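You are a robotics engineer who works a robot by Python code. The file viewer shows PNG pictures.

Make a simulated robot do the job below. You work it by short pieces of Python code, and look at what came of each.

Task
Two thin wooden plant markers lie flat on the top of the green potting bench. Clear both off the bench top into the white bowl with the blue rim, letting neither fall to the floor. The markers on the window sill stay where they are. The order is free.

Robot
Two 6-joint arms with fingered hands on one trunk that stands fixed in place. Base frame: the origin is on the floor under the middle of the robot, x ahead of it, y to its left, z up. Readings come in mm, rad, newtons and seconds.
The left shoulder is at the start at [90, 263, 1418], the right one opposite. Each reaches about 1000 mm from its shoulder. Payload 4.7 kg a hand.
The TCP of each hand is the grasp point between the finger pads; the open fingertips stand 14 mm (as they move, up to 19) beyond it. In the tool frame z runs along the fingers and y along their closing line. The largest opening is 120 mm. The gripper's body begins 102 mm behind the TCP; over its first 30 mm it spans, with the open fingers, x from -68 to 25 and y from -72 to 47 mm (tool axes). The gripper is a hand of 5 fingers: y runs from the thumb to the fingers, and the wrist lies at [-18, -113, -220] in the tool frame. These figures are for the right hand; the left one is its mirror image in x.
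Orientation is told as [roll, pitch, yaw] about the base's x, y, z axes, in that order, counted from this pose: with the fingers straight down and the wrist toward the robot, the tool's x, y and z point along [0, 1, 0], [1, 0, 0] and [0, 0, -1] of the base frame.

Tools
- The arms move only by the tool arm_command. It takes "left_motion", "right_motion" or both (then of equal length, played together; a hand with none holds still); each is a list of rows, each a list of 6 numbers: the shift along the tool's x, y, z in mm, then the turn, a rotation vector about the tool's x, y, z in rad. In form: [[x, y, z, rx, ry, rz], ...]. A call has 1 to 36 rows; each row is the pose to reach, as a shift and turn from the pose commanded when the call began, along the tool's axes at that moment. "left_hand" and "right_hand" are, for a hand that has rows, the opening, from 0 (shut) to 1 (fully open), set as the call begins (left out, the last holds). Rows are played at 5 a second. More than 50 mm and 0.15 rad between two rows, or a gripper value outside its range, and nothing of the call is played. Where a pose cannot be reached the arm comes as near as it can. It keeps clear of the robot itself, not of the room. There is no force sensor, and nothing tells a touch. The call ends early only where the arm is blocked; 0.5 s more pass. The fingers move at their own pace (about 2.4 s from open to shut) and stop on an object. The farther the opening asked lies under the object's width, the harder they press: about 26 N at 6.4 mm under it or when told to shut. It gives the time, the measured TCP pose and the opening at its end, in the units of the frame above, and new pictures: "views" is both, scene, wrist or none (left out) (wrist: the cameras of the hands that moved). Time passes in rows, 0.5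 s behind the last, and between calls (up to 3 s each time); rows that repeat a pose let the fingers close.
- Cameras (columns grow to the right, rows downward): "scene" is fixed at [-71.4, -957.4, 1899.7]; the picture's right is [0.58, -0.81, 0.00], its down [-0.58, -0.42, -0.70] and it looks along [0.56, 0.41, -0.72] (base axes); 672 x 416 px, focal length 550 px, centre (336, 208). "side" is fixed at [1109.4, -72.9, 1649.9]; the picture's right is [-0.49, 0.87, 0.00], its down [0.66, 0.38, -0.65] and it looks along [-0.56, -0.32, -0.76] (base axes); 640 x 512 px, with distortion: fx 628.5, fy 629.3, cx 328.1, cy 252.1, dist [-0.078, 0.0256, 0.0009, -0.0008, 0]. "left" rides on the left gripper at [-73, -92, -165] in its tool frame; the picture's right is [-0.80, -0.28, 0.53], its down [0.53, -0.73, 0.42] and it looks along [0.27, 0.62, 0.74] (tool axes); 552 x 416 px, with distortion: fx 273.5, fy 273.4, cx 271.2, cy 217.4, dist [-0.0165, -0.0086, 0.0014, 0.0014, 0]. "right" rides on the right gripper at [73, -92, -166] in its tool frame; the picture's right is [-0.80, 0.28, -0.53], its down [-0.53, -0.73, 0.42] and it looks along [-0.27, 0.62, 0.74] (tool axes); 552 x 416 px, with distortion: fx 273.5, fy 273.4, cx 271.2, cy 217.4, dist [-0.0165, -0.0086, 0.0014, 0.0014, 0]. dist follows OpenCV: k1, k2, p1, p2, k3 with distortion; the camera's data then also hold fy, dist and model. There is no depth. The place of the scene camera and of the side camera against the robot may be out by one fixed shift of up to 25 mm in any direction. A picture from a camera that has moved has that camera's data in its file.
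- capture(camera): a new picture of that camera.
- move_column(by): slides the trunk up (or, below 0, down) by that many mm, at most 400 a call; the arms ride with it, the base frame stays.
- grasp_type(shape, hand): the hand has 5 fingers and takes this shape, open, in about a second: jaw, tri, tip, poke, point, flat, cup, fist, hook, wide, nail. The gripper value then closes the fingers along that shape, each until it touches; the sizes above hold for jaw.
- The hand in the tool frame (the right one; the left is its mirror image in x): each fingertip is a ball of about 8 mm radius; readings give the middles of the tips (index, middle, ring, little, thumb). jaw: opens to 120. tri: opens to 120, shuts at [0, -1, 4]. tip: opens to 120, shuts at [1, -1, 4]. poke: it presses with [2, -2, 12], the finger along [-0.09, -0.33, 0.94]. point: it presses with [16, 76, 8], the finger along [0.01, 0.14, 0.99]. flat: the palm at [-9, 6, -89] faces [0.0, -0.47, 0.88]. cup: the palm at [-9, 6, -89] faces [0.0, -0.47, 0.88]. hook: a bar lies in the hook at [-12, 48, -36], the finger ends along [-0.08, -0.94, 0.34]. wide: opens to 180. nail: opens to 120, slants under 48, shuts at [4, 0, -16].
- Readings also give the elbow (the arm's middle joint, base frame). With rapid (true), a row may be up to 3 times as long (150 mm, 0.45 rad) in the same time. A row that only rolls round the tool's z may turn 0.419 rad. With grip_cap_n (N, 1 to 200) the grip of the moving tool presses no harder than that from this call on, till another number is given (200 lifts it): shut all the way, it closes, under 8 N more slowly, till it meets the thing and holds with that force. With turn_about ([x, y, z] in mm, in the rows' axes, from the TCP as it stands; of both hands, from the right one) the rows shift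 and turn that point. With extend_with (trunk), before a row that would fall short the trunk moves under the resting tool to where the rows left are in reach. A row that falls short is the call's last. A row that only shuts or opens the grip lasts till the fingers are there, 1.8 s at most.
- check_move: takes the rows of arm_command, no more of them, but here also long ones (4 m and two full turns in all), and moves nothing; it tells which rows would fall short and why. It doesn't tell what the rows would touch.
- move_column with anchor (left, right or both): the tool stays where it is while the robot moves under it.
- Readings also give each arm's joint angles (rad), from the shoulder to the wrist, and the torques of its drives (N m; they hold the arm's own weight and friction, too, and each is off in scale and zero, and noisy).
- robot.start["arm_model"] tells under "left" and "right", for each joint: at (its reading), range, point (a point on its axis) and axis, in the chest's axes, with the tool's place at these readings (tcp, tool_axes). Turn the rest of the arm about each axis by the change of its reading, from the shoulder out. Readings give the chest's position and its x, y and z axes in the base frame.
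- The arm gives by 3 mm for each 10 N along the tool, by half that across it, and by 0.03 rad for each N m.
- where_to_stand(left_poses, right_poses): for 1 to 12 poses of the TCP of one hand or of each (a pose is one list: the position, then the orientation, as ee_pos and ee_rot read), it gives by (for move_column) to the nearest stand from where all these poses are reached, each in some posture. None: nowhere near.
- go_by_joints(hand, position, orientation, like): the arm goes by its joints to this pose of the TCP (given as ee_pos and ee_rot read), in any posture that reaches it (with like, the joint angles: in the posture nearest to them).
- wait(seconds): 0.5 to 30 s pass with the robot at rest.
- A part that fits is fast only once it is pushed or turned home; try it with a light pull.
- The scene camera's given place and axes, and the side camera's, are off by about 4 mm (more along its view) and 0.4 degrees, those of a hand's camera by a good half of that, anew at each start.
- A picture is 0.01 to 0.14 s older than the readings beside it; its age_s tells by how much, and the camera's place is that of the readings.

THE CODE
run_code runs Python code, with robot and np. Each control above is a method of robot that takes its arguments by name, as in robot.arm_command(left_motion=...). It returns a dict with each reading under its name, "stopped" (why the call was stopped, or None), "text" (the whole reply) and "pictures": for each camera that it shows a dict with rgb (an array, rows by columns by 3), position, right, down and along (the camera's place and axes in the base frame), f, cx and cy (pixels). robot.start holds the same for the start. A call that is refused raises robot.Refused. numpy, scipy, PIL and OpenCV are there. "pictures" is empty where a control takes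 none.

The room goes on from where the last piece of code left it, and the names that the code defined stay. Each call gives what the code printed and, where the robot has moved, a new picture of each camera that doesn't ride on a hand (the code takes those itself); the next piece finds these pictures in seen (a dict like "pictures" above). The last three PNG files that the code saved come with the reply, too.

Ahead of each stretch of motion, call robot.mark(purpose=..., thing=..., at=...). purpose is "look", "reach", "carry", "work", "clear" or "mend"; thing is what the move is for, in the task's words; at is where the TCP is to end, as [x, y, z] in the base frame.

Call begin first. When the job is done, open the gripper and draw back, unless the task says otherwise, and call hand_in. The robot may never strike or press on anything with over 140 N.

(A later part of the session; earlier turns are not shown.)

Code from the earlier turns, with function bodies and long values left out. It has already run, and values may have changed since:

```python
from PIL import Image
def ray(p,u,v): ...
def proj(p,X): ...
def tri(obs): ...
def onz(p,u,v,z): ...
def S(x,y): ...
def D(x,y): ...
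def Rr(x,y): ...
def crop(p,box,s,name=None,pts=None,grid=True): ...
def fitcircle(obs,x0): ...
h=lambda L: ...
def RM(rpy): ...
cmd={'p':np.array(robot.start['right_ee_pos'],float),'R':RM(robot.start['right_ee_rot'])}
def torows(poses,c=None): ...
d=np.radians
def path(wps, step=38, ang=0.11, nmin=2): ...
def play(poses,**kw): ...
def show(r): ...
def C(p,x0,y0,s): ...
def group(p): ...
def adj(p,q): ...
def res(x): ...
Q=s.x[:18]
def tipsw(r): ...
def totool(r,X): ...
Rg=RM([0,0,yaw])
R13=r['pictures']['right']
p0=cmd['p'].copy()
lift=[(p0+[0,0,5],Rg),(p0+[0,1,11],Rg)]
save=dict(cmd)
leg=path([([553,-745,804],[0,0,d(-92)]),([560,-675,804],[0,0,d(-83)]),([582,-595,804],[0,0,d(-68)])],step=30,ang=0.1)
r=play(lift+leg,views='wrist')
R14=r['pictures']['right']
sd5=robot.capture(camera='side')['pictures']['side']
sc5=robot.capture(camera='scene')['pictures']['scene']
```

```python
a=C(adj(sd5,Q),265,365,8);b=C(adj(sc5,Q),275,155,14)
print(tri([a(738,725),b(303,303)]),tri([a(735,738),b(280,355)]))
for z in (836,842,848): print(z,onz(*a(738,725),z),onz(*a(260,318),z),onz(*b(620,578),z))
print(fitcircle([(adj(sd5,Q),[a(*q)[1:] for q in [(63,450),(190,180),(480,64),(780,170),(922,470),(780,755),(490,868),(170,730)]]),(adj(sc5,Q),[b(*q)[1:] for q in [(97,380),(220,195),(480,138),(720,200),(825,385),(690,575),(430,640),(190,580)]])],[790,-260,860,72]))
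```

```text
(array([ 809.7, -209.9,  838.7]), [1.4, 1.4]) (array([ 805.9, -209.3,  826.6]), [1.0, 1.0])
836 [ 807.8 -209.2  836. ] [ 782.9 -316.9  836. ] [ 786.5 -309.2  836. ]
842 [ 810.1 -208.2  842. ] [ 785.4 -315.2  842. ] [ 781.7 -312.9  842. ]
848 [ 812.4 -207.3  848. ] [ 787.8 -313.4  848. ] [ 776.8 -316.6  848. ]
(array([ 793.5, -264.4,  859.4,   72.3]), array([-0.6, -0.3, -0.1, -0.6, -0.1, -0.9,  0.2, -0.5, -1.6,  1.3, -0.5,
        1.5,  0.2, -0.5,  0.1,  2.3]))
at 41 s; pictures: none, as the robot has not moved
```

```python
yb=d(-14);Rb=RM([0,0,yb])
pb=np.array([789,-268,837.])
poses=path([([632,-487,824],[0,0,d(-48)]),([685,-390,866],[0,0,d(-29)]),([735,-315,880],[0,0,d(-18)]),([782,-273,868],[0,0,yb]),(pb,[0,0,yb])],step=33,ang=0.1)
print(len(poses))
r=play(poses,views='wrist');r15=r;R15=r['pictures']['right']
Image.fromarray(R15['rgb']).resize((1104,832),Image.BICUBIC).save('a.png')
sd2=robot.capture(camera='side')['pictures']['side']
crop(sd2,(250,340,410,500),6,'b.png')
```

```text
17
cmd [ 789. -268.  837.] meas [788.6, -266.1, 838.4] [-0.004, 0.003, -0.24] gap 8.8
 tips [[3.3, 12.3, -14.9], [-10.2, -3.1, -67.3], [-28.8, -5.8, -75.9], [-42.8, -7.0, -83.5], [2.8, -16.8, -15.6]] 
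 tq [25.08, 4.68, 1.23, 9.97, -0.37, 1.12, -0.01] q [0.592, 0.113, 0.0, 1.063, -0.106, -1.028, 0.415] chest [6.9, -2.3, 1409.1] t 45.3
at 45 s; pictures: scene, side, a.png, b.png
```

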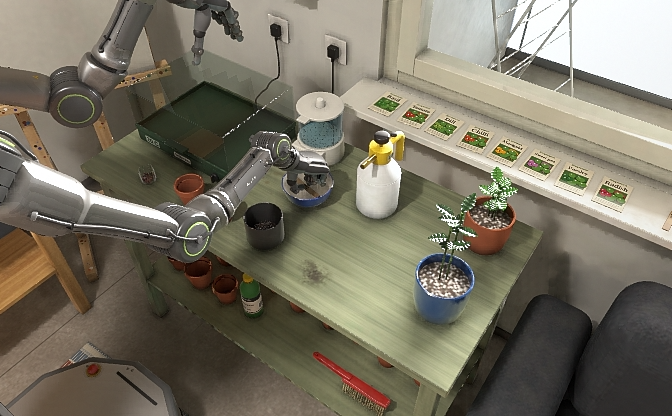

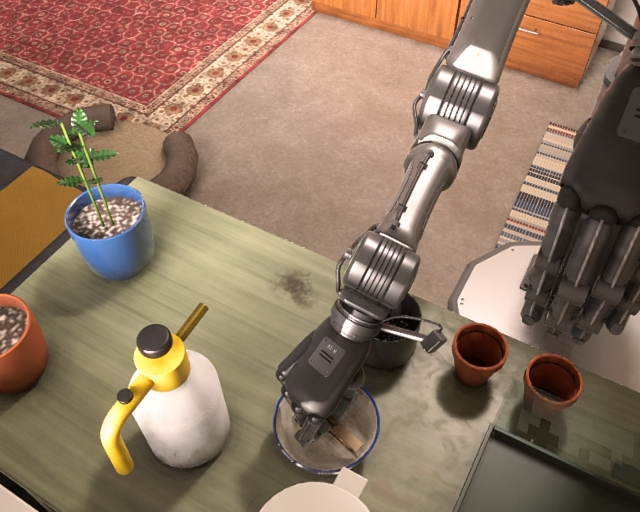

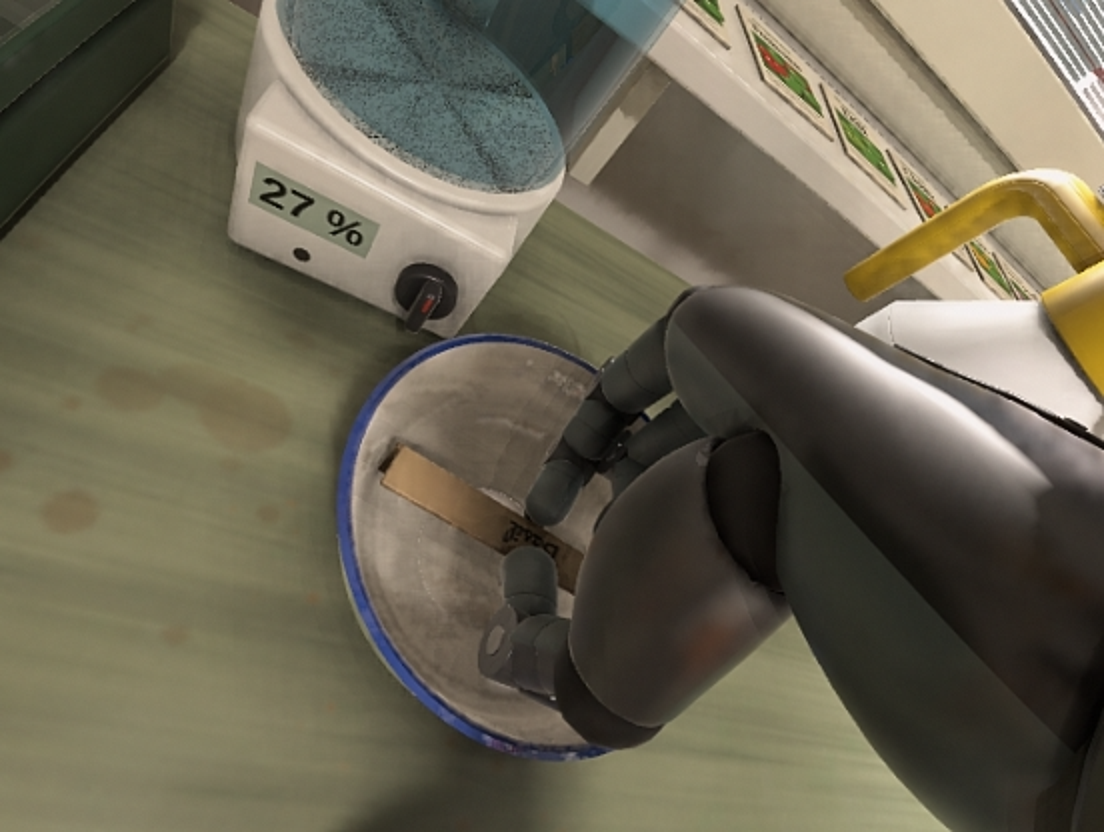

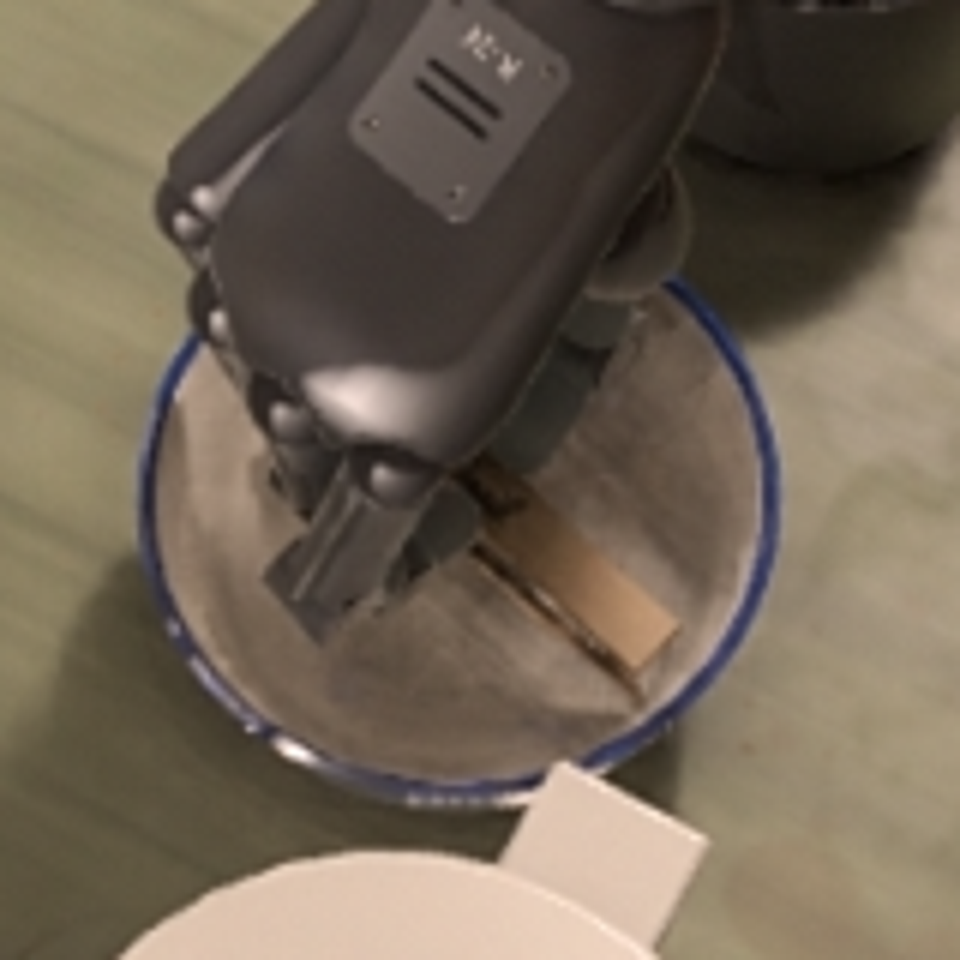

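```python
robot.mark(purpose='clear',thing='the wooden plant marker (Basil) in the bowl',at=[610,-410,1000])
p0=cmd['p'].copy()
r=play([(p0,Rb)]*3+[(p0+dv,Rb) for dv in ([0,0,8],[0,0,26],[-4,-2,52],[-16,-8,78])],right_hand=0.2)
r=play(path([([700,-330,965],[0,0,yb]),([610,-410,1000],[0,0,yb])],step=40),right_hand=1.0,views='wrist')
Rf=r['pictures']['right']
Image.fromarray(Rf['rgb']).resize((1104,832),Image.BICUBIC).save('a.png')
sdf=robot.capture(camera='side')['pictures']['side'];scf=robot.capture(camera='scene')['pictures']['scene']
crop(sdf,(265,365,390,485),8,'b.png')
Lf=robot.capture(camera='left')['pictures']['left']
crop(Lf,(405,195,535,305),8,'c.png')
```

```text
cmd [ 773. -276.  915.] meas [771.2, -274.7, 915.1] [-0.003, 0.001, -0.239] gap 25.0
 tips [[2.8, 21.1, -14.8], [-10.4, -3.7, -56.2], [-29.1, -8.5, -66.1], [-42.9, -9.2, -73.5], [2.4, -21.9, -16.8]] 
 tq [25.33, 5.77, 1.08, 9.31, -0.22, 1.02, -0.1] q [0.562, 0.141, 0.0, 1.347, -0.066, -1.278, 0.377] chest [6.6, -2.5, 1409.0] t 48.2
cmd [ 610. -410. 1000.] meas [609.6, -410.0, 1000.0] [-0.003, 0.002, -0.239] gap 113.1
 tips [[0.3, 65.6, 4.5], [-10.4, -3.7, -56.2], [-29.1, -8.5, -66.1], [-42.9, -9.2, -73.5], [0.0, -69.1, 1.7]] 
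 tq [16.5, 12.74, 1.2, 7.55, -0.34, 0.97, -0.01] q [0.264, 0.515, 0.0, 1.99, 0.295, -1.607, 0.459] chest [6.8, -2.8, 1409.9] t 50.3
at 51 s; pictures: scene, side, a.png, b.png, c.png
```

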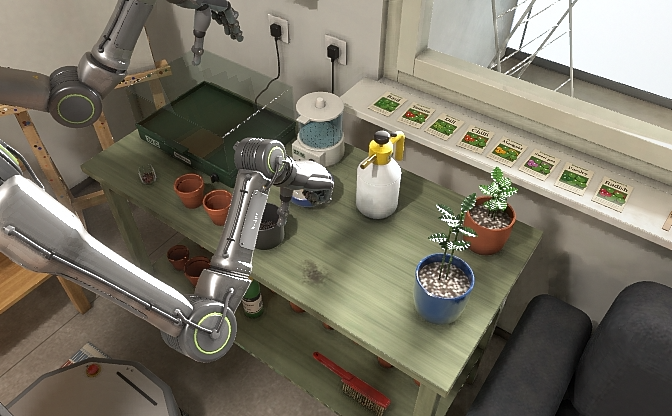

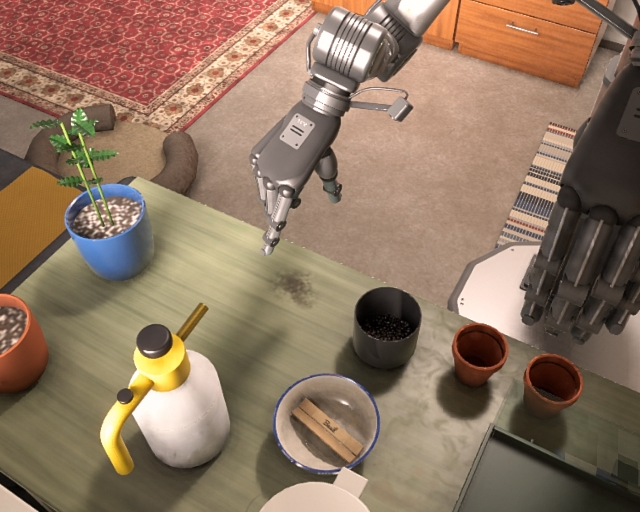

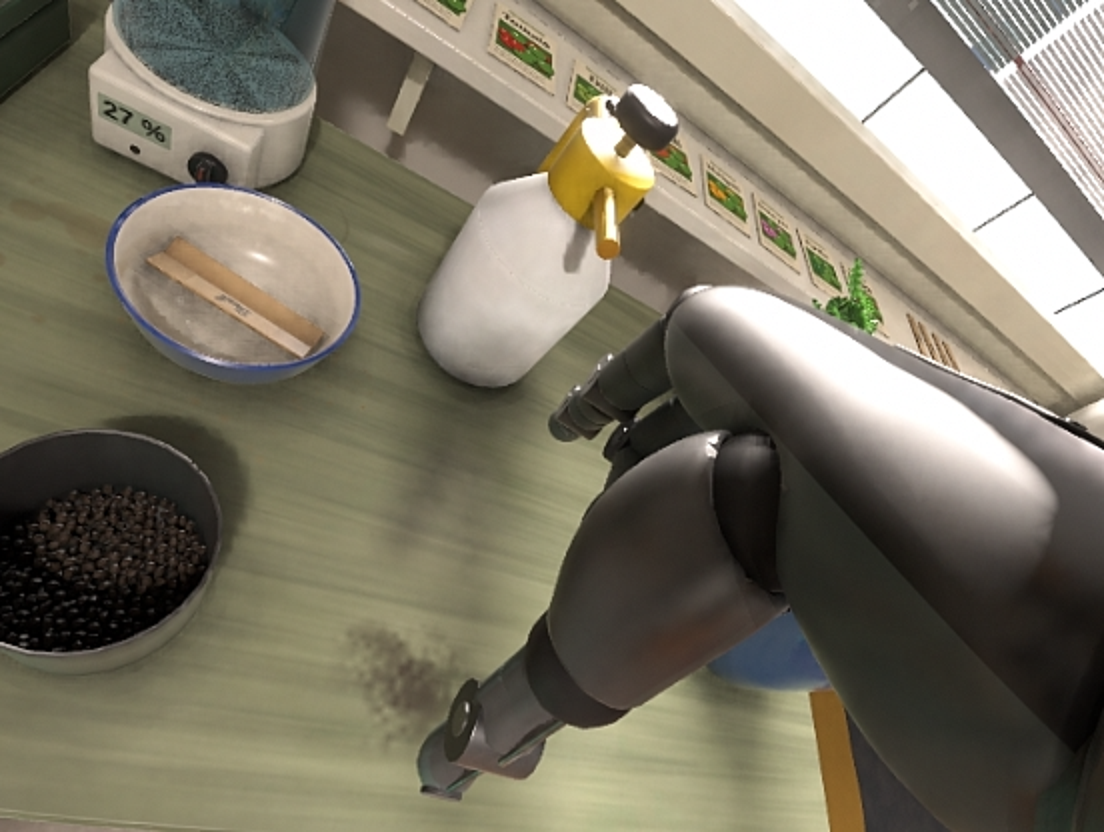

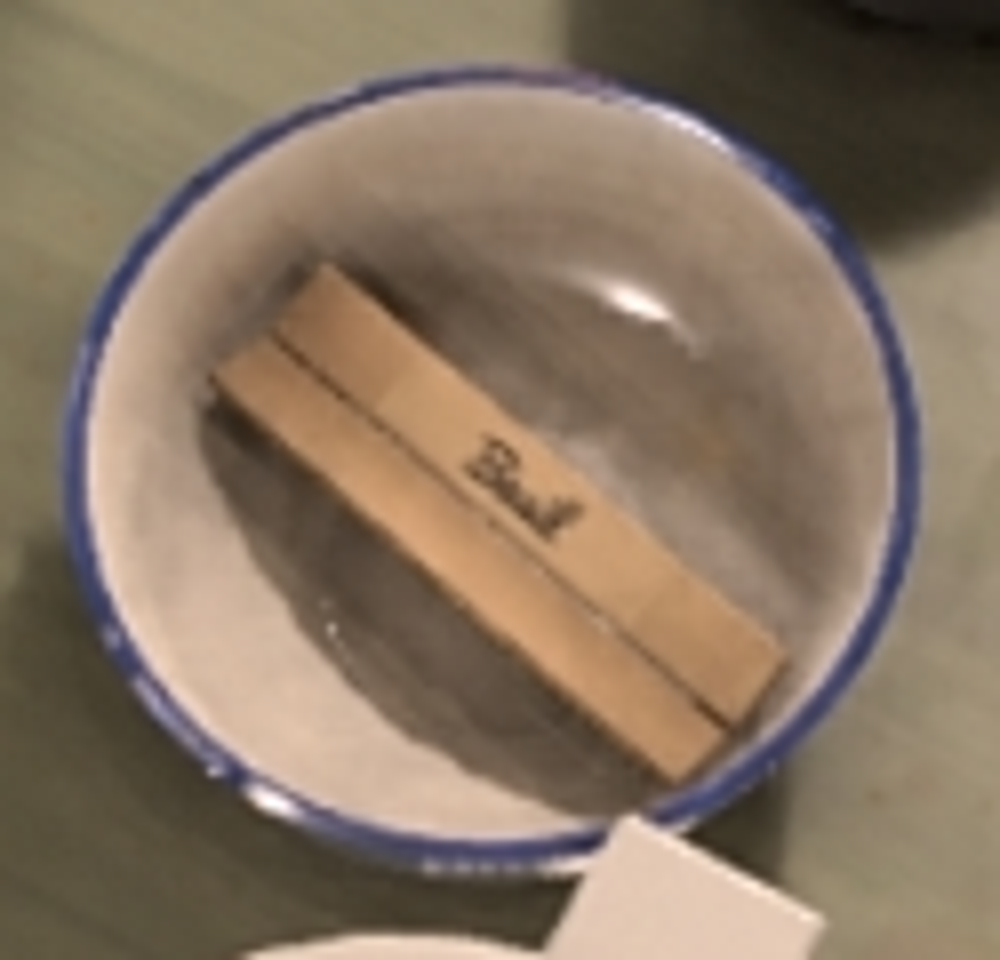

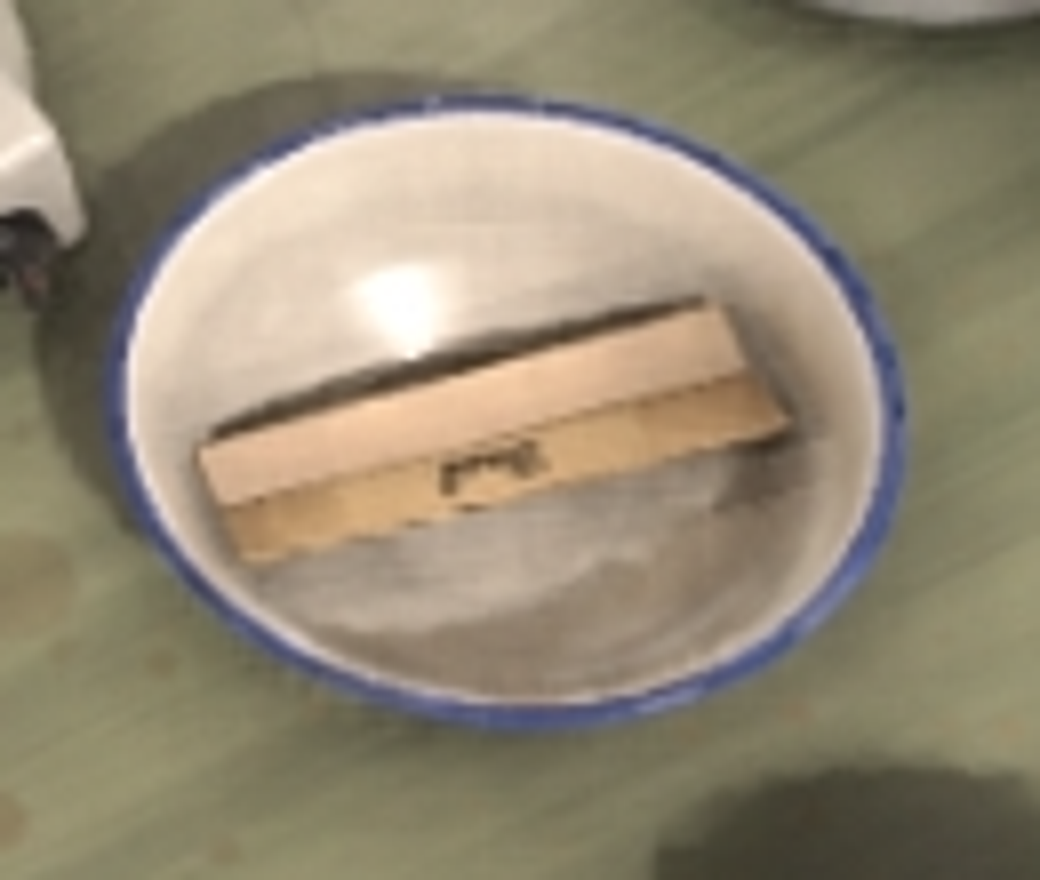

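Request:
hand_in()

```text
Handed in.
```

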